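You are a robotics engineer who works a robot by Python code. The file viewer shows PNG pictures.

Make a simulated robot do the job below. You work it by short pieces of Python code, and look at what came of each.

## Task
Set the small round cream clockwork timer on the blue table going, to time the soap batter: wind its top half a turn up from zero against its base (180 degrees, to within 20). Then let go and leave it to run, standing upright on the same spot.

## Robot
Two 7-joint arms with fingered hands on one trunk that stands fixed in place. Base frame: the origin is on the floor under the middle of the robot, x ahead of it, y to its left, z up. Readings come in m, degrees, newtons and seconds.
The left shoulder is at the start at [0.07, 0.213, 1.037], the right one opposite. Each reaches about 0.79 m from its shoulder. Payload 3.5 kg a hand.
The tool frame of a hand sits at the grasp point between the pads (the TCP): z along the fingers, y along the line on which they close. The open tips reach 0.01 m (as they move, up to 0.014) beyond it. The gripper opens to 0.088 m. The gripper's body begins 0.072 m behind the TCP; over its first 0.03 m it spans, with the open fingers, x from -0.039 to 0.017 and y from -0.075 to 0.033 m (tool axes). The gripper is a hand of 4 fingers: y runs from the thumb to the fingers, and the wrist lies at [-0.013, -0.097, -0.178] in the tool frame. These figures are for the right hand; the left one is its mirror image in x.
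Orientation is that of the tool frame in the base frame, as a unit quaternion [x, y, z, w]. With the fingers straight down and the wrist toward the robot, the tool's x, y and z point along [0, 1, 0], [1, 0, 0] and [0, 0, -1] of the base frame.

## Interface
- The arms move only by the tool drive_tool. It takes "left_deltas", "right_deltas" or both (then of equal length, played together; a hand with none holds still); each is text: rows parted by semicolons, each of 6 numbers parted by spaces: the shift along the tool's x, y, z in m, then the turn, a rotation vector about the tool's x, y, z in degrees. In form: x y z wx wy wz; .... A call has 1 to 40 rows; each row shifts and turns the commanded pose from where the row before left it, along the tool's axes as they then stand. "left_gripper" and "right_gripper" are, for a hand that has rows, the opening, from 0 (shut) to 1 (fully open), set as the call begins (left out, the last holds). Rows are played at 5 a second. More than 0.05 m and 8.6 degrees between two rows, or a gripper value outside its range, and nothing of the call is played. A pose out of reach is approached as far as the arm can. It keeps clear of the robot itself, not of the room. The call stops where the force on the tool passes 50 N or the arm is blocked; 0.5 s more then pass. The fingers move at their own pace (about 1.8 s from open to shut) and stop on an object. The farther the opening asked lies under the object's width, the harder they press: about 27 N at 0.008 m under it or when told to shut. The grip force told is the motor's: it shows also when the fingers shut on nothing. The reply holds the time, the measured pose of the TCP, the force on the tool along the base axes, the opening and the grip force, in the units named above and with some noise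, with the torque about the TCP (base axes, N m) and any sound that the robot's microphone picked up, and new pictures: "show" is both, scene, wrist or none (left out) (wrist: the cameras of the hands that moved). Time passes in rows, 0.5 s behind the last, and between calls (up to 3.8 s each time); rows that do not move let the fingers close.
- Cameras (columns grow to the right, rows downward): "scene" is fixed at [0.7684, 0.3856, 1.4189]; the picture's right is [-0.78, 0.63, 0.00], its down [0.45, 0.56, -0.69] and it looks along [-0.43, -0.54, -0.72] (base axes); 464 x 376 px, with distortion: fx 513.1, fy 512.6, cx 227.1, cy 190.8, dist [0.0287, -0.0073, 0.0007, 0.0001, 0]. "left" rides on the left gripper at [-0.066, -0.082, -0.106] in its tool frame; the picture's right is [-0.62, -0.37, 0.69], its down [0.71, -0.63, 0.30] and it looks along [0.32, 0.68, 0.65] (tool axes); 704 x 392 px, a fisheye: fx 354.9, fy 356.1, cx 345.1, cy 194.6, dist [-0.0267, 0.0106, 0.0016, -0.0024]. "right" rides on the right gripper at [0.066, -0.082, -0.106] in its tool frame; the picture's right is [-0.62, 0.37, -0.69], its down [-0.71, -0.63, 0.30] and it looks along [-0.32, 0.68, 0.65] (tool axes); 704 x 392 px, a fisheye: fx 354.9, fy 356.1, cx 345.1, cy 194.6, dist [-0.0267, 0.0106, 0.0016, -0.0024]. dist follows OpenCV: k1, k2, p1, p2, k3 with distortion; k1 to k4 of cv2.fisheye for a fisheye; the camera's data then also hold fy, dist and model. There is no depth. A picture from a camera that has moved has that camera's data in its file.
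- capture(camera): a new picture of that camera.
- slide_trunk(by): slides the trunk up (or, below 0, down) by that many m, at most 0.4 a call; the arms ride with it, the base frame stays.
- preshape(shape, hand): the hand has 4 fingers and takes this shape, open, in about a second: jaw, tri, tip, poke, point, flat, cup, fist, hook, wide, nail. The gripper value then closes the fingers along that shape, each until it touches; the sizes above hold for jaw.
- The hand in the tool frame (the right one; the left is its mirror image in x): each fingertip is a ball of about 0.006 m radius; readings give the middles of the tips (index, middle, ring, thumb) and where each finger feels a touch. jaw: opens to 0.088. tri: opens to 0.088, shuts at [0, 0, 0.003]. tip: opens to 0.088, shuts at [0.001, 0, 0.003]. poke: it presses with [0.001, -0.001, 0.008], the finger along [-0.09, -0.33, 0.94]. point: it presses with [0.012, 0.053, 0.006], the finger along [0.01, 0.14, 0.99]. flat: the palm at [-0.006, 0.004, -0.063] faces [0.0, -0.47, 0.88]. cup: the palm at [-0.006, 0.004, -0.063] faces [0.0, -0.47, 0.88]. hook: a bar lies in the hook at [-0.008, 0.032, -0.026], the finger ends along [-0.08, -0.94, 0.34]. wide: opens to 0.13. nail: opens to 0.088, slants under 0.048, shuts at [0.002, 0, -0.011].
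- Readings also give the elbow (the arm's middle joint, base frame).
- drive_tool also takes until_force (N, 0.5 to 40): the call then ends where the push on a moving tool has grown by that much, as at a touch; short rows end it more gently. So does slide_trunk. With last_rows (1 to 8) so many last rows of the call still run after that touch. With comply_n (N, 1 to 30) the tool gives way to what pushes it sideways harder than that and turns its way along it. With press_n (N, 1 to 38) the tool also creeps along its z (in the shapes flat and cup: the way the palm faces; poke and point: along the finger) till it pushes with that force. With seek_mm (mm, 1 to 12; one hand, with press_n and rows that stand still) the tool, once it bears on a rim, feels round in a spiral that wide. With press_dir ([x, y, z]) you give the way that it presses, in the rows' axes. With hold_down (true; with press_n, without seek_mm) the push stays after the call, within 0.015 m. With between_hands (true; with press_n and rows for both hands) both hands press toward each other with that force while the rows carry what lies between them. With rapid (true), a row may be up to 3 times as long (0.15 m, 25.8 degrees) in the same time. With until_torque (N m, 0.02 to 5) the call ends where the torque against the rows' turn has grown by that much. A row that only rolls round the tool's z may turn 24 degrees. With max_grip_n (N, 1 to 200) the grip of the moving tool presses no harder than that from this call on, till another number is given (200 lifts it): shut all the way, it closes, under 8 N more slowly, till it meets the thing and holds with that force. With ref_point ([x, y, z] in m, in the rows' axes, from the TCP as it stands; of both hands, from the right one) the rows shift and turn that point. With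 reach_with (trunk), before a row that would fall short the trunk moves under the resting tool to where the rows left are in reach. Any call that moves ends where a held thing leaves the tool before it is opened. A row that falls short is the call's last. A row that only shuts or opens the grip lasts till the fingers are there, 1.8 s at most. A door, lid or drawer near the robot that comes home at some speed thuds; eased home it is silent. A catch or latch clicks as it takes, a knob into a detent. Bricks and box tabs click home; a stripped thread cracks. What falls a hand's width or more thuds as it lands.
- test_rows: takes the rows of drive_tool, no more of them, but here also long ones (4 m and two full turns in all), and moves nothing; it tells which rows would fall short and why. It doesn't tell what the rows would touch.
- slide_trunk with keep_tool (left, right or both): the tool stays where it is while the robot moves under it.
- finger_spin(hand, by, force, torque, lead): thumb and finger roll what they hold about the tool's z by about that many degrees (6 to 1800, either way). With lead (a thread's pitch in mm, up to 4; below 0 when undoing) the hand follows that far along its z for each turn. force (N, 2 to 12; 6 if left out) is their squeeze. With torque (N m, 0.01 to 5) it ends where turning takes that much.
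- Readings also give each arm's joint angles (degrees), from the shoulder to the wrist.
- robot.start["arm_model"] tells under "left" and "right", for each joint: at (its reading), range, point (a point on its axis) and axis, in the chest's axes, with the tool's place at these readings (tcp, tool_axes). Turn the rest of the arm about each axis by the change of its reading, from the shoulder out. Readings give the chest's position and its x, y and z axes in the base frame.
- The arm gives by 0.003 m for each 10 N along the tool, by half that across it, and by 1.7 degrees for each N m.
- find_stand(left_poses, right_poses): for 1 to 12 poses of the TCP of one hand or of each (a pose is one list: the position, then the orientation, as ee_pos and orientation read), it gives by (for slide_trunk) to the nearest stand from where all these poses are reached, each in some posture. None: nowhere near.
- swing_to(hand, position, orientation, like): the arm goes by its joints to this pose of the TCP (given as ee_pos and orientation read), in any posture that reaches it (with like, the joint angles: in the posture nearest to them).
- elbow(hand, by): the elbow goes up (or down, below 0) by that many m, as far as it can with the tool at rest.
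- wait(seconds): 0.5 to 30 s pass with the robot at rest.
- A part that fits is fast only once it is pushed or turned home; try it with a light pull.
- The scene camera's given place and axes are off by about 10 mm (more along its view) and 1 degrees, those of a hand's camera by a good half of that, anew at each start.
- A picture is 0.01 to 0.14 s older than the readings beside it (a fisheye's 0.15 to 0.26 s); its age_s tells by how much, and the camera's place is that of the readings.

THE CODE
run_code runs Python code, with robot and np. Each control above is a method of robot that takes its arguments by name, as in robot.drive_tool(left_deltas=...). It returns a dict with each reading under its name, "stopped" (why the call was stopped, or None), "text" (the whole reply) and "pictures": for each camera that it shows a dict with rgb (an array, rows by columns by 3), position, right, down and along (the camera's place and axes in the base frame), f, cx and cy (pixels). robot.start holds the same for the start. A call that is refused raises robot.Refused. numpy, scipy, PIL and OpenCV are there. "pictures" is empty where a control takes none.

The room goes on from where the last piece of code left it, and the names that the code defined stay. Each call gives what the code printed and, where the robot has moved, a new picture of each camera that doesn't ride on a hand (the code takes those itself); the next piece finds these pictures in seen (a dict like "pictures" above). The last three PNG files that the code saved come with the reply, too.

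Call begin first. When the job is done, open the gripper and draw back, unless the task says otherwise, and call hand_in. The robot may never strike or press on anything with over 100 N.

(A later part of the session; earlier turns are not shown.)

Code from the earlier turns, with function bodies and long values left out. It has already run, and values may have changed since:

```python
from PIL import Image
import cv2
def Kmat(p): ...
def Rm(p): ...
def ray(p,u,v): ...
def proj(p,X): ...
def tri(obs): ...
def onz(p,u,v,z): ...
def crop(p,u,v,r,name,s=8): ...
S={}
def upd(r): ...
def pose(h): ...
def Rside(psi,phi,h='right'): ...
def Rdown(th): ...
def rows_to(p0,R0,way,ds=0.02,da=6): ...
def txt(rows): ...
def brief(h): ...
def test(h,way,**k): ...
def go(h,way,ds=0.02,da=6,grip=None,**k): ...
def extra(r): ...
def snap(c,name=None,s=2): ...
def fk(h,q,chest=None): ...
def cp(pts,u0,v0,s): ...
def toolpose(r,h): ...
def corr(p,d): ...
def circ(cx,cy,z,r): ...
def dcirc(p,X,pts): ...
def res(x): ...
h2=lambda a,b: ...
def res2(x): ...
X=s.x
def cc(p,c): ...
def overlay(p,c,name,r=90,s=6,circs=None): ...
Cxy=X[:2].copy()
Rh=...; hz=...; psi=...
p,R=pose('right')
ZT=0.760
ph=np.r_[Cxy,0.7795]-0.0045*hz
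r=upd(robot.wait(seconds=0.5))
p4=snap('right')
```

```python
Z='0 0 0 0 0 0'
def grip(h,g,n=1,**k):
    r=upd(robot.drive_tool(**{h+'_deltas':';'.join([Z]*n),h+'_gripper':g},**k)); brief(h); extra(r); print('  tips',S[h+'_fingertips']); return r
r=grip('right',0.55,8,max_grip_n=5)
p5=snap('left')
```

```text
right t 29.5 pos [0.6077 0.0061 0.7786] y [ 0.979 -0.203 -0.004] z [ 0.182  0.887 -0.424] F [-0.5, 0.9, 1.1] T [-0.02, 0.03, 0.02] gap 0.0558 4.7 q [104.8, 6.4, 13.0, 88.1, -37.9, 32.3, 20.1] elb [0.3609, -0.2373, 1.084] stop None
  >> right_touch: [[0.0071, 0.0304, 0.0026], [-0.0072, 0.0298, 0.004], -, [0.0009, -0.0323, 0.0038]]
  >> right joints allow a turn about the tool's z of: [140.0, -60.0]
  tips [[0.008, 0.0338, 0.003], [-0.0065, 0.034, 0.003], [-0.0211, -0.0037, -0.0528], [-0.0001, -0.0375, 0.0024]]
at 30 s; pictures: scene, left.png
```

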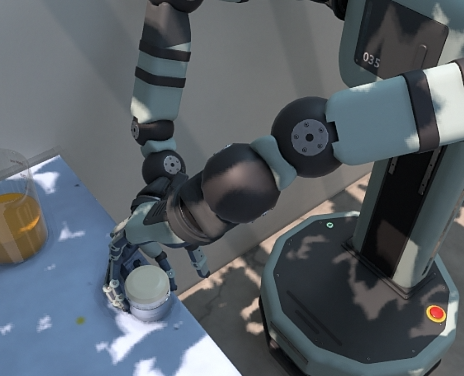

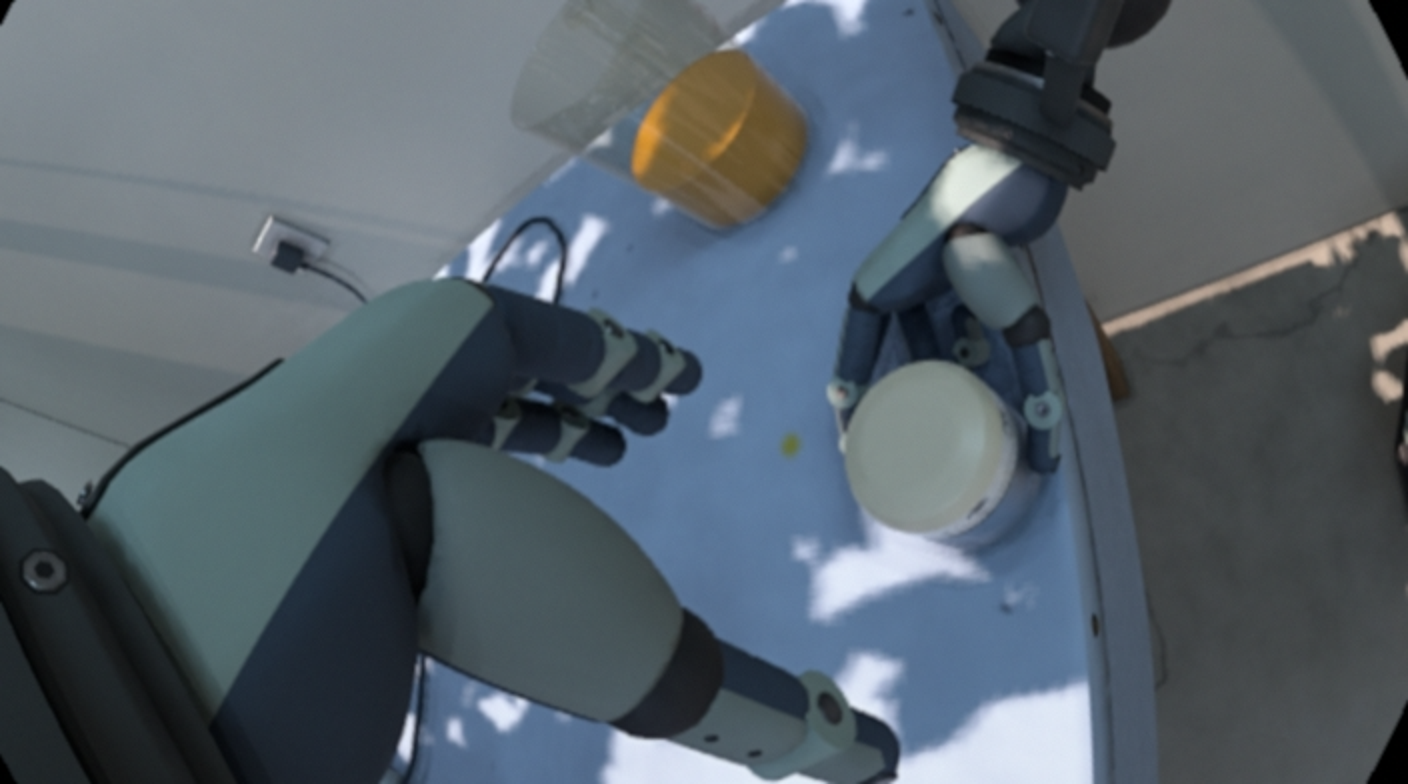

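```python
r=grip('right',0.4,4,max_grip_n=20)
r=upd(robot.preshape(shape='tri',hand='left')); print(S['left_fingertips'])
Cxy=np.array([0.6078,0.0090])
zg=0.807
for a,b in [(-45,-110),(-30,-120)]:
    print(a,b)
    test('left',[(np.r_[Cxy,0.87],Rdown(a)),(np.r_[Cxy,zg],Rdown(a)),(np.r_[Cxy,zg],Rdown(b))],ds=0.025,da=5)
p4=snap('right')
```

```text
right t 30.7 pos [0.6079 0.006  0.779 ] y [ 0.979 -0.203 -0.003] z [ 0.183  0.887 -0.423] F [-0.8, 0.4, 1.0] T [-0.01, -0.07, 0.01] gap 0.055 19.6 q [104.8, 6.4, 13.0, 88.1, -38.0, 32.3, 20.0] elb [0.363, -0.2391, 1.0841] stop None
  >> right_touch: [[0.007, 0.03, 0.0033], [-0.0083, 0.0301, 0.0039], -, [0.0, -0.0308, 0.0027]]
  >> right joints allow a turn about the tool's z of: [140.0, -60.0]
  tips [[0.0075, 0.0336, 0.0027], [-0.0077, 0.0335, 0.0029], [-0.0208, -0.0032, -0.0546], [0.0002, -0.0347, 0.003]]
[[-0.007, 0.0491, 0.0019], [0.0071, 0.0502, 0.0029], [0.0225, -0.007, -0.0421], [0.0006, -0.0501, 0.0008]]
-45 -110
every row is in reach
left fingertips at the last pose, as now bent (base frame): [[0.584, -0.036, 0.805], [0.597, -0.042, 0.804], [0.63, 0.006, 0.849], [0.624, 0.055, 0.806]]
-30 -120
left hand would fall short: row 27, 28 (row 27: the arm is stretched; short by 0.001 m and 4.0 degrees; no clear posture reaches the last pose from here; it does with the tool turned by [8.0, -29.0, 0.0] degrees about the base axes; with reach_with the robot looks for a place from which the rows are in reach)
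left fingertips at the last pose, as now bent (base frame): [[0.577, -0.032, 0.805], [0.588, -0.04, 0.804], [0.629, 0.002, 0.849], [0.632, 0.051, 0.806]]
at 32 s; pictures: scene, right.png
```

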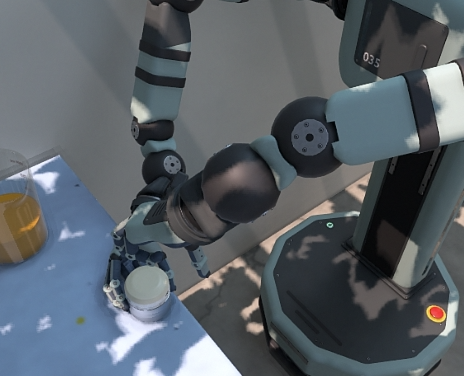

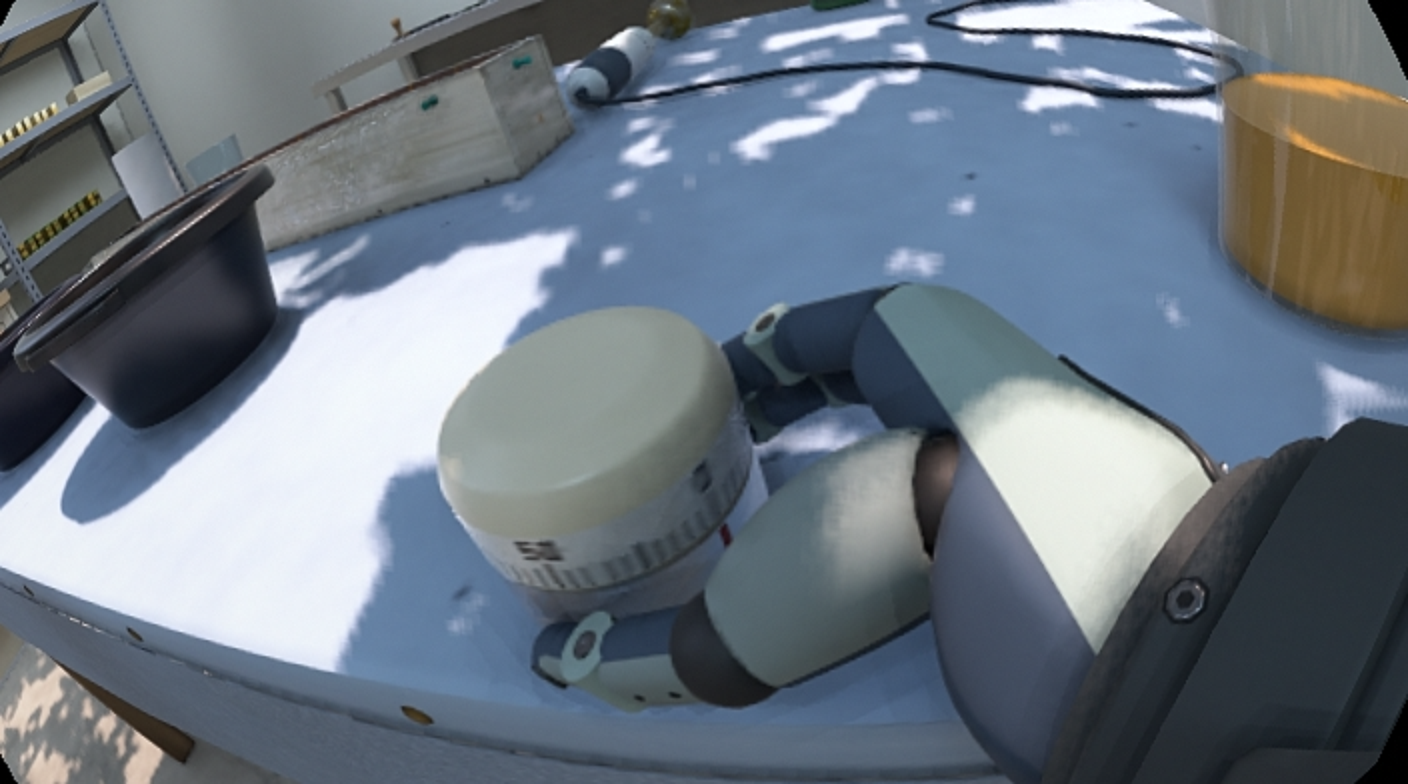

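```python
r=go('left',[(np.r_[Cxy,0.865],Rdown(-75))],ds=0.012,da=4,grip=0.82)
r=upd(robot.wait(seconds=0.5)); print(S['left_fingertips'])
p6=snap('left'); p7=snap('right'); p8=snap('scene',s=3)
```

```text
left t 33.5 pos [0.607  0.0079 0.8645] y [ 0.262 -0.965  0.   ] z [ 0.002  0.    -1.   ] F [0.6, 0.4, -0.2] T [0.01, -0.01, 0.0] gap 0.0738 0.1 q [114.8, 8.8, 43.7, 62.9, 12.1, -42.6, -76.5] elb [0.3486, 0.2388, 1.1442] stop None
  >> right_touch: [[0.0071, 0.0301, 0.0035], [-0.0079, 0.0307, 0.0038], -, [-0.0001, -0.0332, 0.0025]]
  >> left joints allow a turn about the tool's z of: [30.0, -110.0]
[[-0.0072, 0.0418, 0.0041], [0.0074, 0.0419, 0.004], [0.0208, -0.0062, -0.0469], [-0.0005, -0.0426, 0.0032]]
at 34 s; pictures: scene, left.png, right.png, scene.png
```

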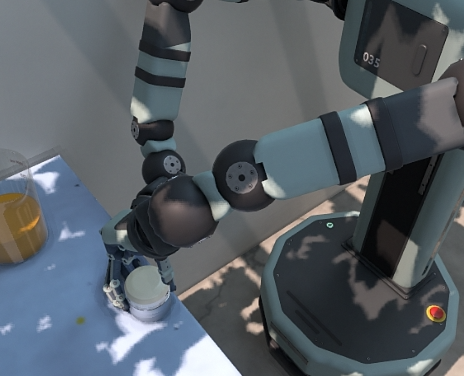

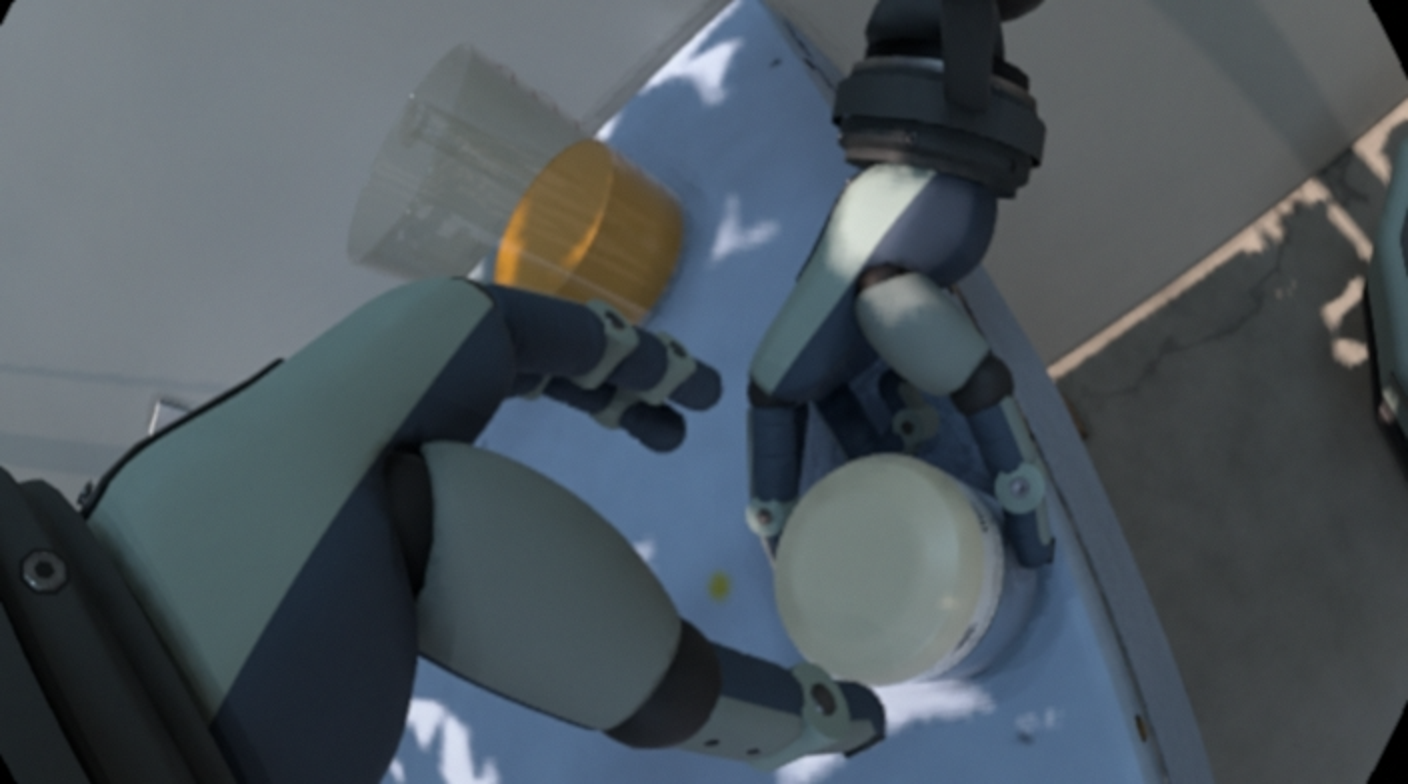

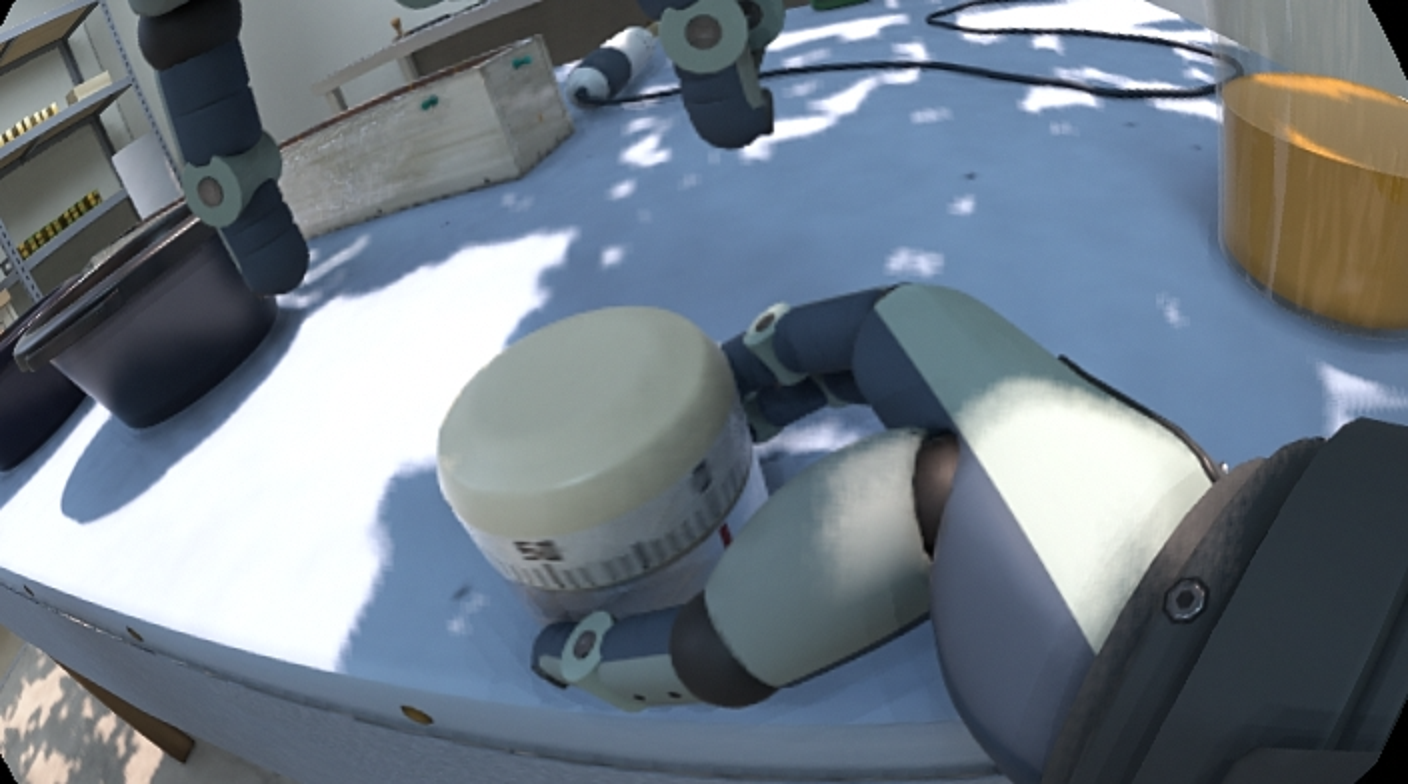

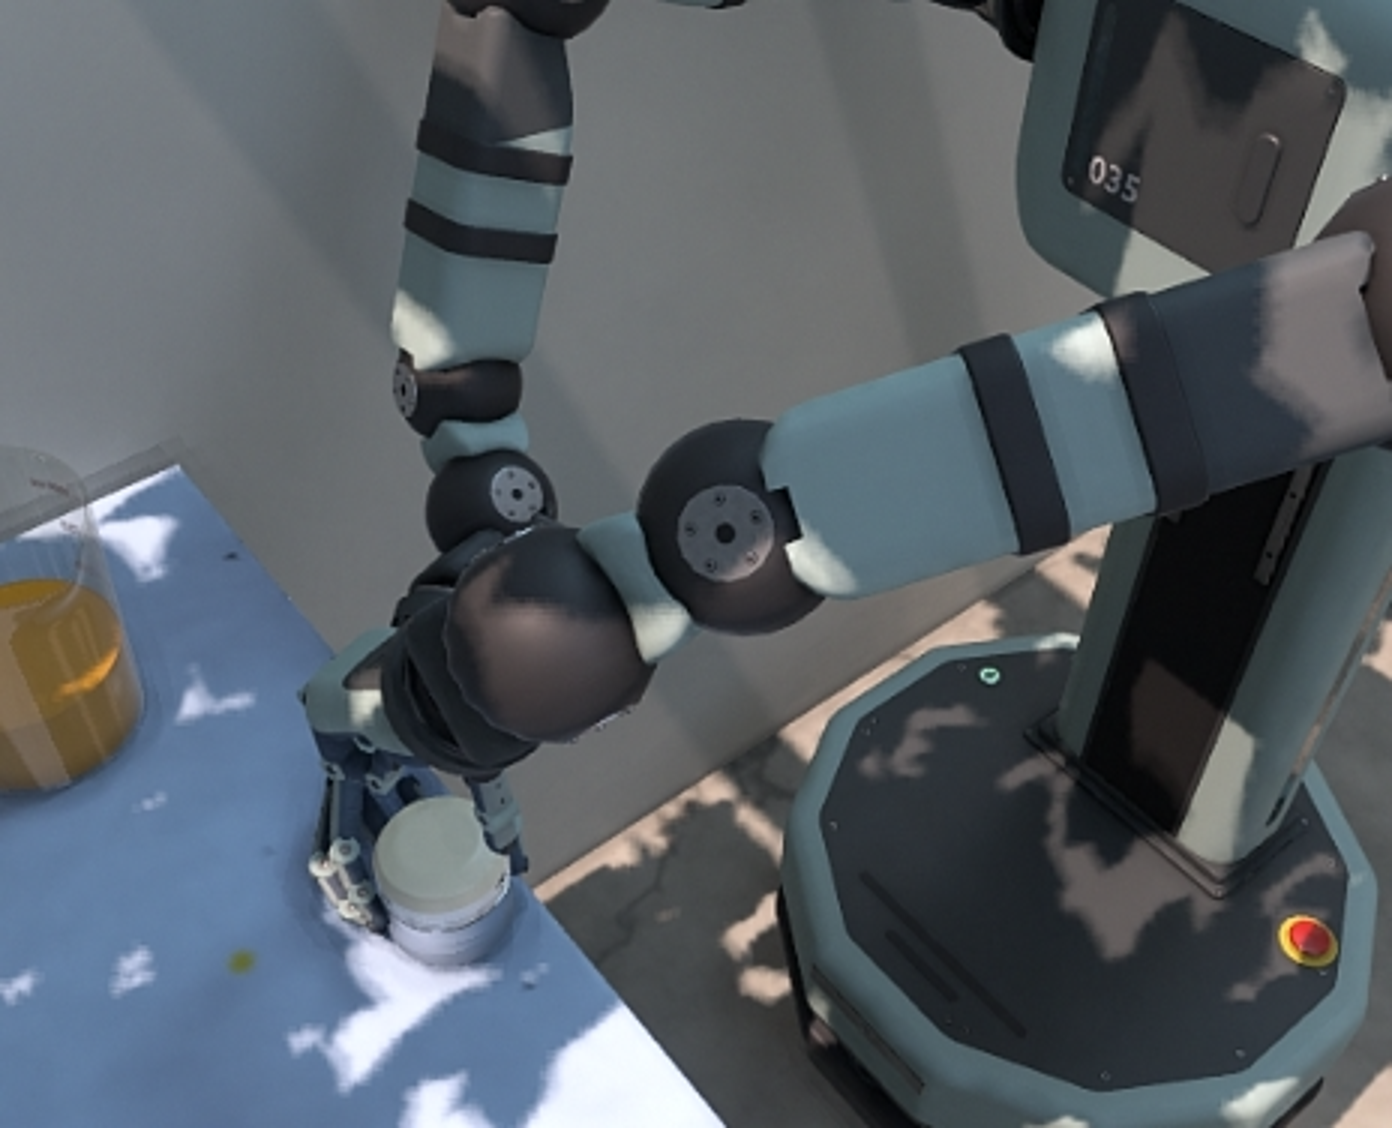

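```python
l6=cc(p6,'left'); r7=cc(p7,'right'); s8=cc(p8,'scene')
def pol(Xw): d=Xw[:2]-Cxy; return 'r %.4f az %.0f z %.4f'%(np.linalg.norm(d),np.degrees(np.arctan2(d[1],d[0])),Xw[2])
for nm,a,b in [('R index PIP top',(765,517),(765,323)),('R thumb IP top',(1019,488),(585,645)),('R thumb MCP',(985,385),(720,650)),('R thumb CMC',(880,277),(935,470)),('R index MCP',(775,392),(890,295)),
   ('L index tip',(700,388),(732,112)),('L thumb tip',(858,712),(275,262)),('L index DIP',(678,348),(703,32)),('L thumb IP',(824,697),(210,192))]:
    Xw,e=tri([(l6,*h2(*a)),(r7,*h2(*b))]); print(nm,pol(Xw),np.round(e,4))
# left finger PIP from mirror of right geometry
pR,RR=pose('right')
Xw,e=tri([(l6,*h2(765,517)),(r7,*h2(765,323))]); print(RR.inv().apply(Xw-pR))
im=np.array(Image.fromarray(p6['rgb']).resize((1408,784),Image.BICUBIC))
for rad,z,col in [(0.045,0.803,(255,0,0)),(0.052,0.822,(255,255,0))]:
    for a,b in proj(l6,circ(*Cxy,z,rad))[::5]: cv2.circle(im,(int(a*2+.5),int(b*2+.5)),1,col,-1)
for az in [-45,-60,-75,-90,-105,-120]:
    a,b=proj(l6,[[Cxy[0]+.052*np.cos(np.radians(az)),Cxy[1]+.052*np.sin(np.radians(az)),0.822]])[0]; cv2.circle(im,(int(a*2+.5),int(b*2+.5)),3,(0,255,0),-1)
Image.fromarray(im).crop((650,200,1150,750)).resize((1000,1100),Image.BICUBIC).save('a.png')
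```

```text
R index PIP top r 0.0475 az -45 z 0.8073 [0.0007 0.0007]
R thumb IP top r 0.0399 az -168 z 0.7943 [0.0007 0.0007]
R thumb MCP r 0.0567 az -142 z 0.8033 [0.0008 0.0008]
R thumb CMC r 0.0760 az -119 z 0.8290 [0.0003 0.0003]
R index MCP r 0.0620 az -81 z 0.8232 [0.0013 0.0013]
L index tip r 0.0444 az -83 z 0.8622 [0.0005 0.0005]
L thumb tip r 0.0404 az 106 z 0.8630 [0. 0.]
L index DIP r 0.0449 az -92 z 0.8763 [0.0007 0.0007]
L thumb IP r 0.0413 az 115 z 0.8815 [0.0006 0.0006]
[ 0.01584245  0.03880968 -0.03328676]
at 34 s; pictures: a.png
```

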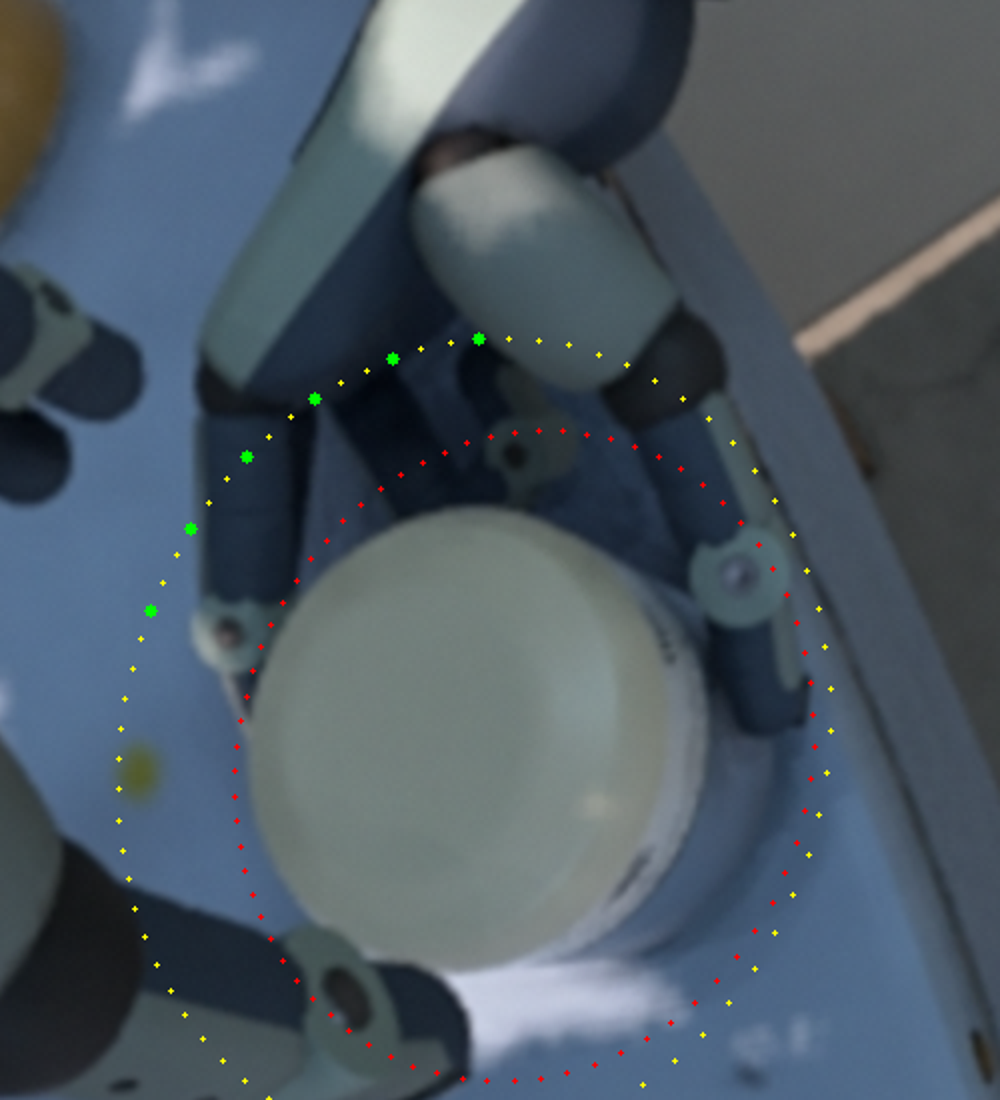

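```python
Cl=np.array([0.6080,0.0090])
r=go('left',[(np.r_[Cl,0.835],Rdown(-78))],ds=0.008,da=3,grip=0.76)
print(S['left_fingertips'])
r=go('left',[(np.r_[Cl,0.809],Rdown(-78))],ds=0.003,until_force=2.5)
r=upd(robot.wait(seconds=0.5)); brief('left');brief('right'); extra(r); print(S['left_fingertips'])
p6=snap('left'); p7=snap('right')
```

```text
left t 35.6 pos [0.6078 0.0107 0.8347] y [ 0.213 -0.977 -0.002] z [-0.002  0.002 -1.   ] F [-0.6, -0.5, 1.2] T [-0.02, 0.0, 0.0] gap 0.0658 0.1 q [110.9, 8.1, 42.2, 60.6, 9.4, -43.3, -79.2] elb [0.3507, 0.232, 1.1219] stop None
  >> right_touch: [[0.0075, 0.0306, 0.0039], [-0.0082, 0.0302, 0.0042], -, [0.0004, -0.0322, 0.0029]]
  >> left joints allow a turn about the tool's z of: [30.0, -110.0]
[[-0.0067, 0.0392, 0.0029], [0.0073, 0.0393, 0.0041], [0.0209, -0.0061, -0.0464], [-0.0004, -0.0384, 0.002]]
left t 38.1 pos [0.6091 0.0073 0.8108] y [ 0.205 -0.979  0.002] z [-0.004 -0.002 -1.   ] F [-1.0, 1.5, 1.2] T [-0.02, -0.03, 0.03] gap 0.0656 0.1 q [108.0, 7.3, 41.5, 59.2, 8.0, -42.2, -80.0] elb [0.3576, 0.2294, 1.1041] stop stopped in row 9 (left hand): the force on the tool changed by as much as was asked (hand on the other arm); the commanded pose now lies on the row's line, as far along as the tool got
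  >> left_touch: [-, [0.0107, 0.0462, 0.0031], -, -]
  >> right_touch: [[0.0061, 0.0297, 0.0031], [-0.0076, 0.0296, 0.0039], -, [-0.0001, -0.0324, 0.0026]]
  >> left joints allow a turn about the tool's z of: [20.0, -120.0]
  >> stopped in row 9 (left hand): the force on the tool changed by as much as was asked (hand on the other arm); the commanded pose now lies on the row's line, as far along as the tool got
left t 38.7 pos [0.6089 0.0072 0.8111] y [ 0.203 -0.979  0.002] z [ 0.    -0.002 -1.   ] F [-0.4, 2.2, 0.6] T [0.0, -0.03, -0.04] gap 0.0657 0.0 q [108.1, 7.3, 41.5, 59.3, 8.0, -42.2, -80.0] elb [0.3559, 0.2335, 1.1074] stop None
right t 38.7 pos [0.6075 0.0053 0.7787] y [ 0.978 -0.207 -0.005] z [ 0.185  0.887 -0.423] F [0.0, -1.2, -0.4] T [0.1, 0.11, 0.0] gap 0.0521 20.0 q [104.7, 6.5, 13.0, 88.1, -38.0, 32.2, 20.2] elb [0.3601, -0.2407, 1.0833] stop None
  >> left_touch: [-, [0.0095, 0.0462, 0.0034], -, -]
  >> right_touch: [[0.0071, 0.0309, 0.0025], [-0.0089, 0.0299, 0.004], -, [-0.0003, -0.0321, 0.0027]]
[[-0.0067, 0.0392, 0.0029], [0.0083, 0.0396, 0.0038], [0.0209, -0.0061, -0.0464], [0.0003, -0.04, 0.0025]]
at 39 s; pictures: scene, left.png, right.png
```

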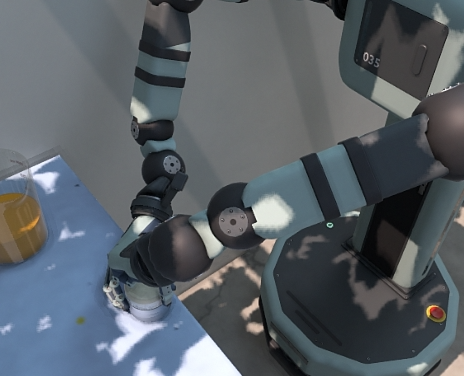

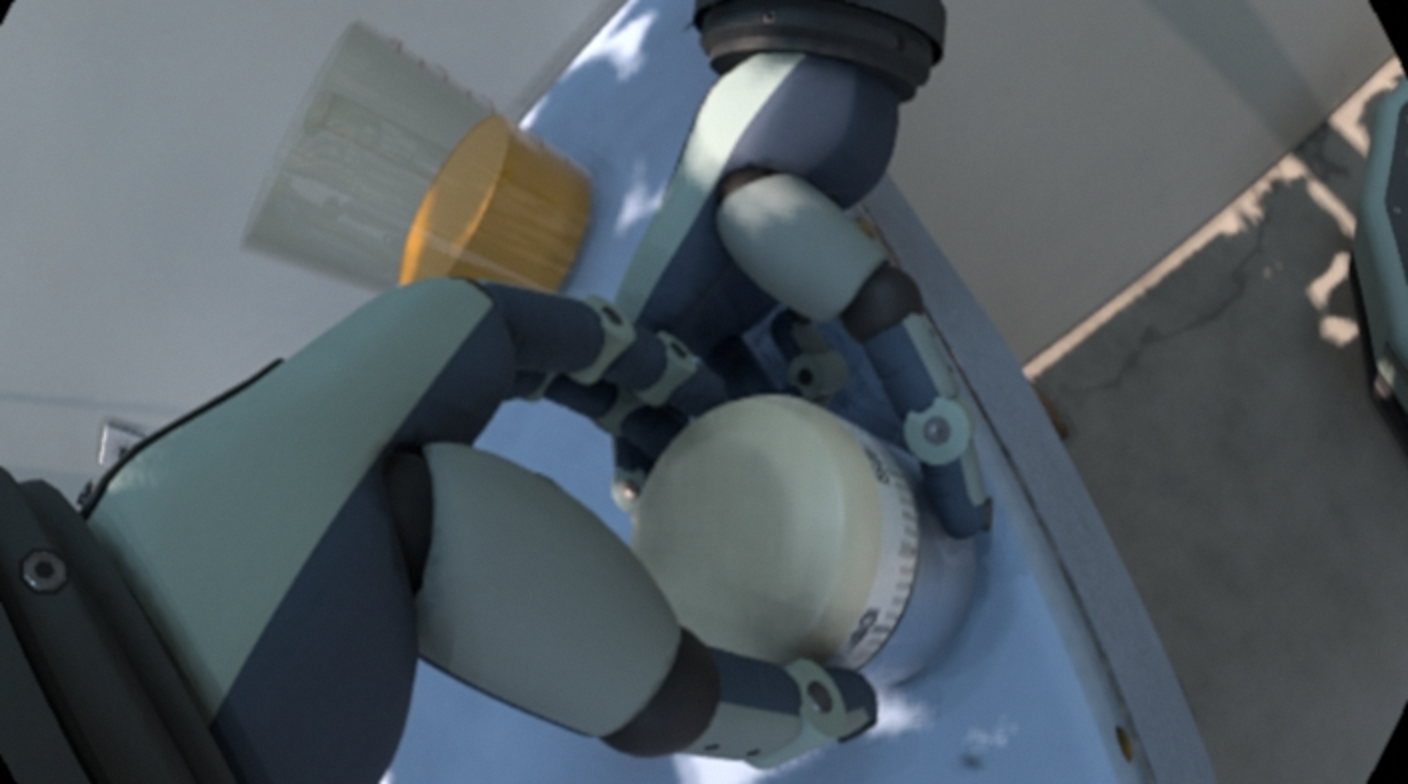

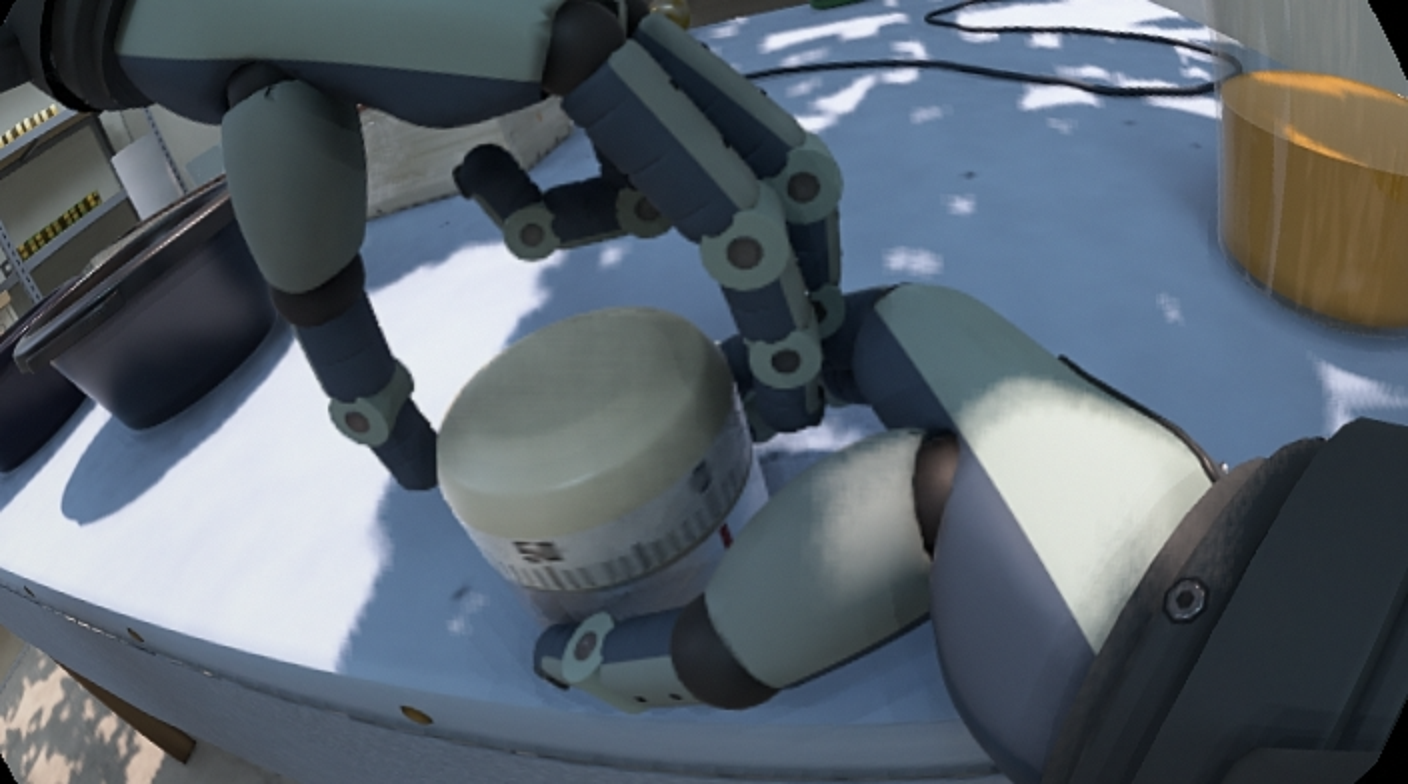

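```python
r=go('left',[([0.6082,0.0095,0.8105],Rdown(-82))],ds=0.002,da=2)
r=go('left',[([0.6082,0.0095,0.8085],Rdown(-82))],ds=0.001,until_force=2.5)
r=grip('left',0.5,5,max_grip_n=5)
brief('right')
p7=snap('right')
```

```text
left t 39.6 pos [0.6079 0.0098 0.8111] y [ 0.142 -0.99  -0.002] z [-0.     0.002 -1.   ] F [-0.6, 0.7, 0.9] T [0.0, 0.03, 0.02] gap 0.0676 0.2 q [107.4, 6.6, 40.6, 57.0, 6.5, -45.7, -82.3] elb [0.3589, 0.2289, 1.1028] stop None
  >> left_touch: [-, [0.0108, 0.0492, 0.0014], -, -]
  >> right_touch: [[0.0078, 0.0301, 0.0036], [-0.0086, 0.0306, 0.0037], -, [-0.0001, -0.0315, 0.0027]]
  >> left joints allow a turn about the tool's z of: [20.0, -120.0]
left t 40.3 pos [0.6085 0.0095 0.81  ] y [ 0.14 -0.99  0.  ] z [ 0.002  0.    -1.   ] F [0.2, 1.0, 1.2] T [-0.03, -0.06, -0.03] gap 0.0661 0.1 q [107.1, 6.6, 40.6, 56.7, 6.3, -45.7, -82.4] elb [0.3548, 0.2271, 1.1047] stop None
  >> left_touch: [-, [0.0092, 0.0537, -0.0039], -, -]
  >> right_touch: [[0.0081, 0.0296, 0.0038], [-0.0072, 0.0295, 0.0041], -, [-0.0001, -0.0319, 0.0026]]
  >> left joints allow a turn about the tool's z of: [20.0, -120.0]
left t 42.1 pos [0.6086 0.0095 0.8092] y [ 0.14  -0.99  -0.002] z [ 0.002  0.002 -1.   ] F [-0.2, -0.4, -0.8] T [-0.02, -0.03, -0.02] gap 0.0562 5.1 q [107.0, 6.5, 40.5, 56.6, 6.3, -45.7, -82.4] elb [0.3563, 0.2292, 1.1028] stop None
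  >> left_touch: [[-0.0075, 0.0311, 0.0032], [0.0072, 0.0303, 0.0036], -, [-0.0012, -0.0301, 0.0022]]
  >> right_touch: [[0.0077, 0.0298, 0.0042], [-0.0064, 0.0297, 0.0038], -, [0.0007, -0.0321, 0.0029]]
  >> left joints allow a turn about the tool's z of: [20.0, -120.0]
  tips [[-0.0076, 0.0352, 0.003], [0.0071, 0.0348, 0.0033], [0.0209, -0.0048, -0.0526], [0.0003, -0.0351, 0.001]]
right t 42.1 pos [0.6075 0.0053 0.7787] y [ 0.979 -0.202 -0.005] z [ 0.181  0.888 -0.423] F [0.2, 0.1, 0.9] T [-0.03, -0.01, 0.03] gap 0.0523 19.9 q [104.8, 6.5, 13.0, 88.2, -38.0, 32.3, 20.0] elb [0.3598, -0.2379, 1.0857] stop None
at 42 s; pictures: scene, right.png
```

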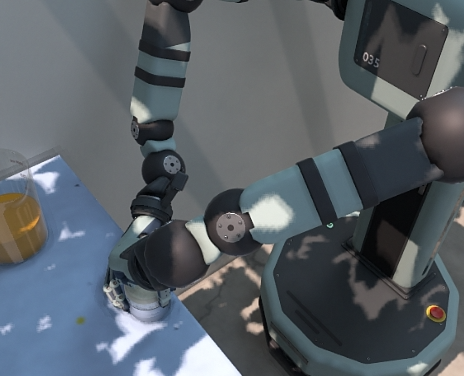

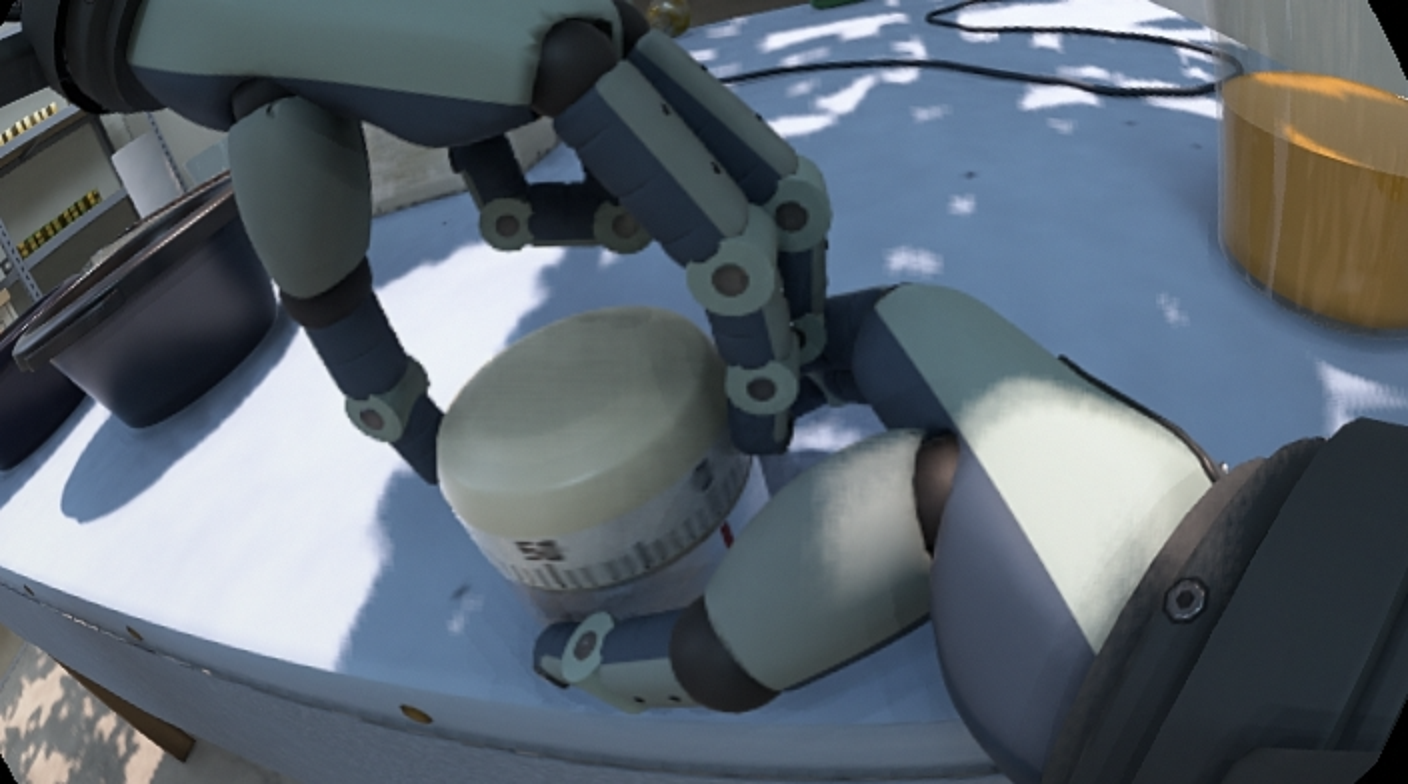

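```python
r=grip('left',0.4,3,max_grip_n=15)
def turn(a,n,**k):
    r=upd(robot.drive_tool(left_deltas=';'.join(['0 0 0 0 0 %.4f'%(a/n)]*n),**k)); brief('left'); brief('right'); extra(r)
    y=pose('left')[1].as_matrix()[:,1]; print('  theta %.1f'%np.degrees(np.arctan2(y[1],y[0]))); return r
r=turn(24,8,until_torque=0.5)
p7=snap('right')
```

```text
left t 43.0 pos [0.6087 0.0094 0.8091] y [ 0.14  -0.99  -0.002] z [ 0.002  0.002 -1.   ] F [1.3, 0.5, 0.1] T [0.05, 0.02, -0.01] gap 0.0537 15.1 q [107.0, 6.5, 40.5, 56.5, 6.3, -45.7, -82.4] elb [0.3578, 0.2271, 1.1006] stop None
  >> left_touch: [[-0.007, 0.0311, 0.0027], [0.0067, 0.0302, 0.0029], -, [-0.0006, -0.0301, 0.0027]]
  >> right_touch: [[0.0069, 0.0298, 0.0033], [-0.0076, 0.0298, 0.0033], -, [-0.0002, -0.0324, 0.0025]]
  >> left joints allow a turn about the tool's z of: [20.0, -120.0]
  tips [[-0.0067, 0.0347, 0.0026], [0.007, 0.0342, 0.0024], [0.0215, -0.0038, -0.0546], [0.0005, -0.0337, 0.0023]]
left t 45.1 pos [0.6097 0.0097 0.8081] y [-0.275 -0.961  0.   ] z [ 0. -0. -1.] F [-1.4, -0.5, 0.0] T [-0.01, 0.0, -0.04] gap 0.0541 14.9 q [95.0, -3.7, 36.5, 24.5, -2.8, -76.7, -94.3] elb [0.3645, 0.1777, 1.0391] stop None
right t 45.1 pos [0.6076 0.0052 0.7787] y [ 0.979 -0.203 -0.003] z [ 0.183  0.887 -0.423] F [-0.4, -0.1, 0.2] T [-0.03, -0.01, -0.01] gap 0.0523 19.6 q [104.8, 6.4, 13.0, 88.2, -37.9, 32.4, 20.0] elb [0.3607, -0.239, 1.0846] stop None
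  >> left_touch: [[-0.0073, 0.0311, 0.0028], [0.007, 0.0296, 0.0035], -, [-0.0017, -0.0295, 0.0027]]
  >> right_touch: [[0.0071, 0.0296, 0.0036], [-0.0066, 0.0298, 0.0042], -, [0.0009, -0.0321, 0.0025]]
  >> left joints allow a turn about the tool's z of: [0.0, -140.0]
  theta -106.0
at 45 s; pictures: scene, right.png
```

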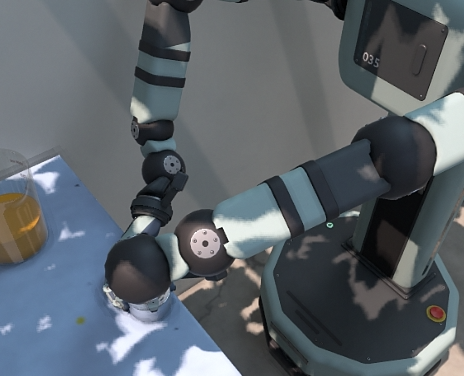

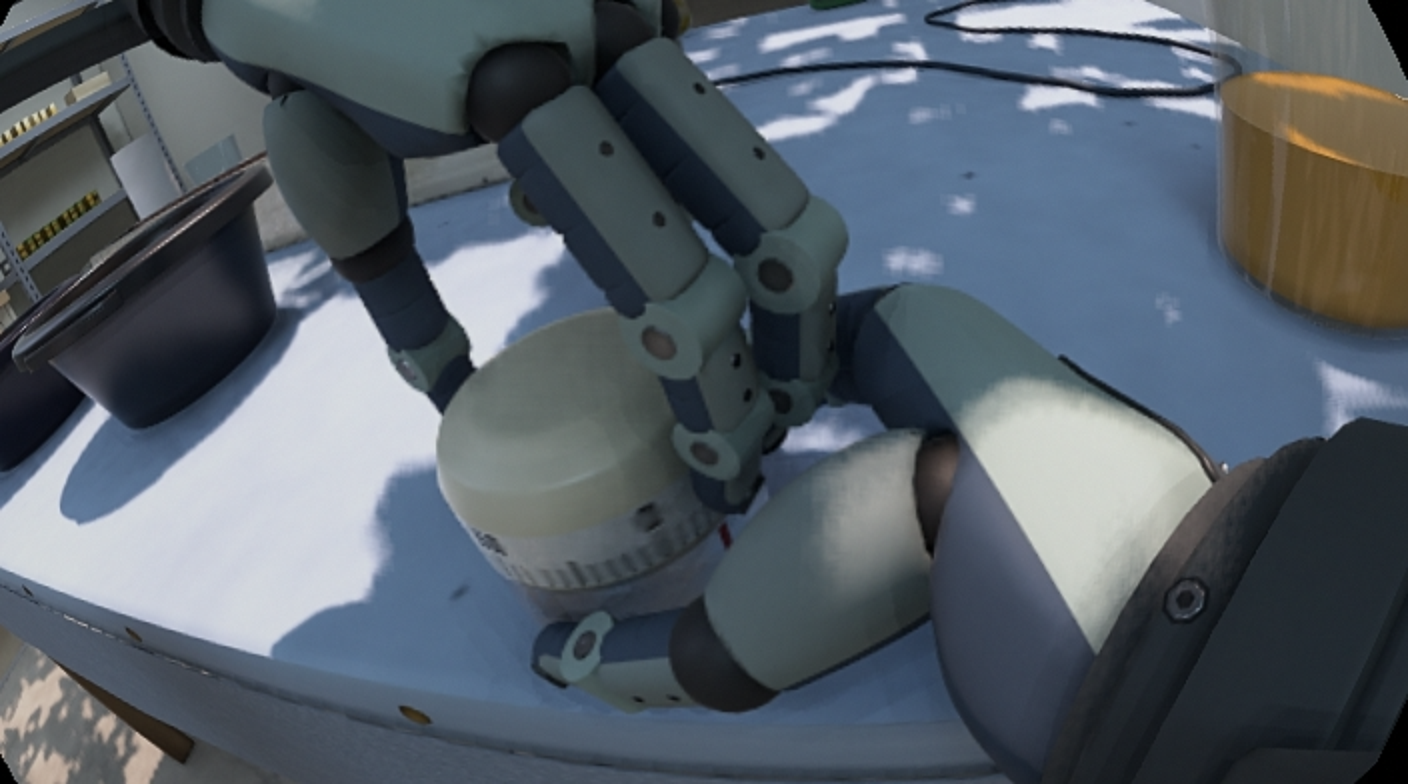

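```python
def unwrap(p,c='right',a0=-200,a1=-70,ctr=None,rad=0.031,z0=0.782,z1=0.814,k=8):
    q=cc(p,c); ctr=X[:2] if ctr is None else ctr
    A=np.radians(np.arange(a0,a1,1/k)); Zs=np.linspace(z1,z0,int((z1-z0)/rad*57.3*k/1.5))
    AA,ZZ=np.meshgrid(A,Zs)
    uv=proj(q,np.stack([ctr[0]+rad*np.cos(AA),ctr[1]+rad*np.sin(AA),ZZ],-1).reshape(-1,3)).reshape(*AA.shape,2).astype(np.float32)
    im=cv2.remap(p['rgb'],uv[...,0],uv[...,1],cv2.INTER_CUBIC)
    im=np.clip(im*(150/np.median(im)),0,255).astype(np.uint8)
    im=np.vstack([im,np.full((24,im.shape[1],3),255,np.uint8)])
    for a in range(int(np.ceil(a0/10)*10),a1,10):
        x=int((a-a0)*k); cv2.line(im,(x,im.shape[0]-24),(x,im.shape[0]-16),(0,0,0)); cv2.putText(im,str(a),(x-18,im.shape[0]-3),0,0.4,(0,0,0))
    return im
r=grip('left',0.73,2)
r=turn(-24,6)
p9=snap('right')
Image.fromarray(np.vstack([unwrap(p4),unwrap(p7),unwrap(p9)])).save('a.png')
```

```text
left t 47.0 pos [0.61   0.0098 0.808 ] y [-0.273 -0.962  0.   ] z [ 0. -0. -1.] F [-0.1, 0.7, -0.1] T [-0.04, 0.0, 0.02] gap 0.0646 0.0 q [95.1, -3.7, 36.5, 24.5, -2.8, -76.6, -94.3] elb [0.3645, 0.1772, 1.041] stop None
  >> right_touch: [[0.007, 0.0298, 0.0032], [-0.007, 0.0296, 0.0045], -, [0.0006, -0.0323, 0.0029]]
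  >> left joints allow a turn about the tool's z of: [0.0, -140.0]
  tips [[-0.0074, 0.0376, 0.0041], [0.0072, 0.0387, 0.0023], [0.0212, -0.0066, -0.0467], [-0.0008, -0.0389, 0.0018]]
left t 48.5 pos [0.6076 0.0086 0.8085] y [ 0.136 -0.991  0.008] z [ 0.003 -0.008 -1.   ] F [-0.8, -0.1, 0.4] T [-0.02, 0.01, -0.03] gap 0.0646 0.1 q [107.2, 6.4, 39.3, 56.7, 3.9, -45.8, -81.1] elb [0.3587, 0.2284, 1.1004] stop None
right t 48.5 pos [0.6076 0.0052 0.7787] y [ 0.979 -0.203 -0.004] z [ 0.182  0.887 -0.424] F [0.0, -0.6, 0.3] T [0.01, -0.03, 0.03] gap 0.0523 19.8 q [104.8, 6.5, 13.0, 88.1, -38.0, 32.3, 20.0] elb [0.3615, -0.2413, 1.084] stop None
  >> left_touch: [-, [0.0096, 0.0511, -0.0037], -, -]
  >> right_touch: [[0.008, 0.0301, 0.0029], [-0.0071, 0.0302, 0.0043], -, [0.0011, -0.0316, 0.0038]]
  >> left joints allow a turn about the tool's z of: [20.0, -120.0]
  theta -82.2
at 49 s; pictures: scene, right.png, a.png
```

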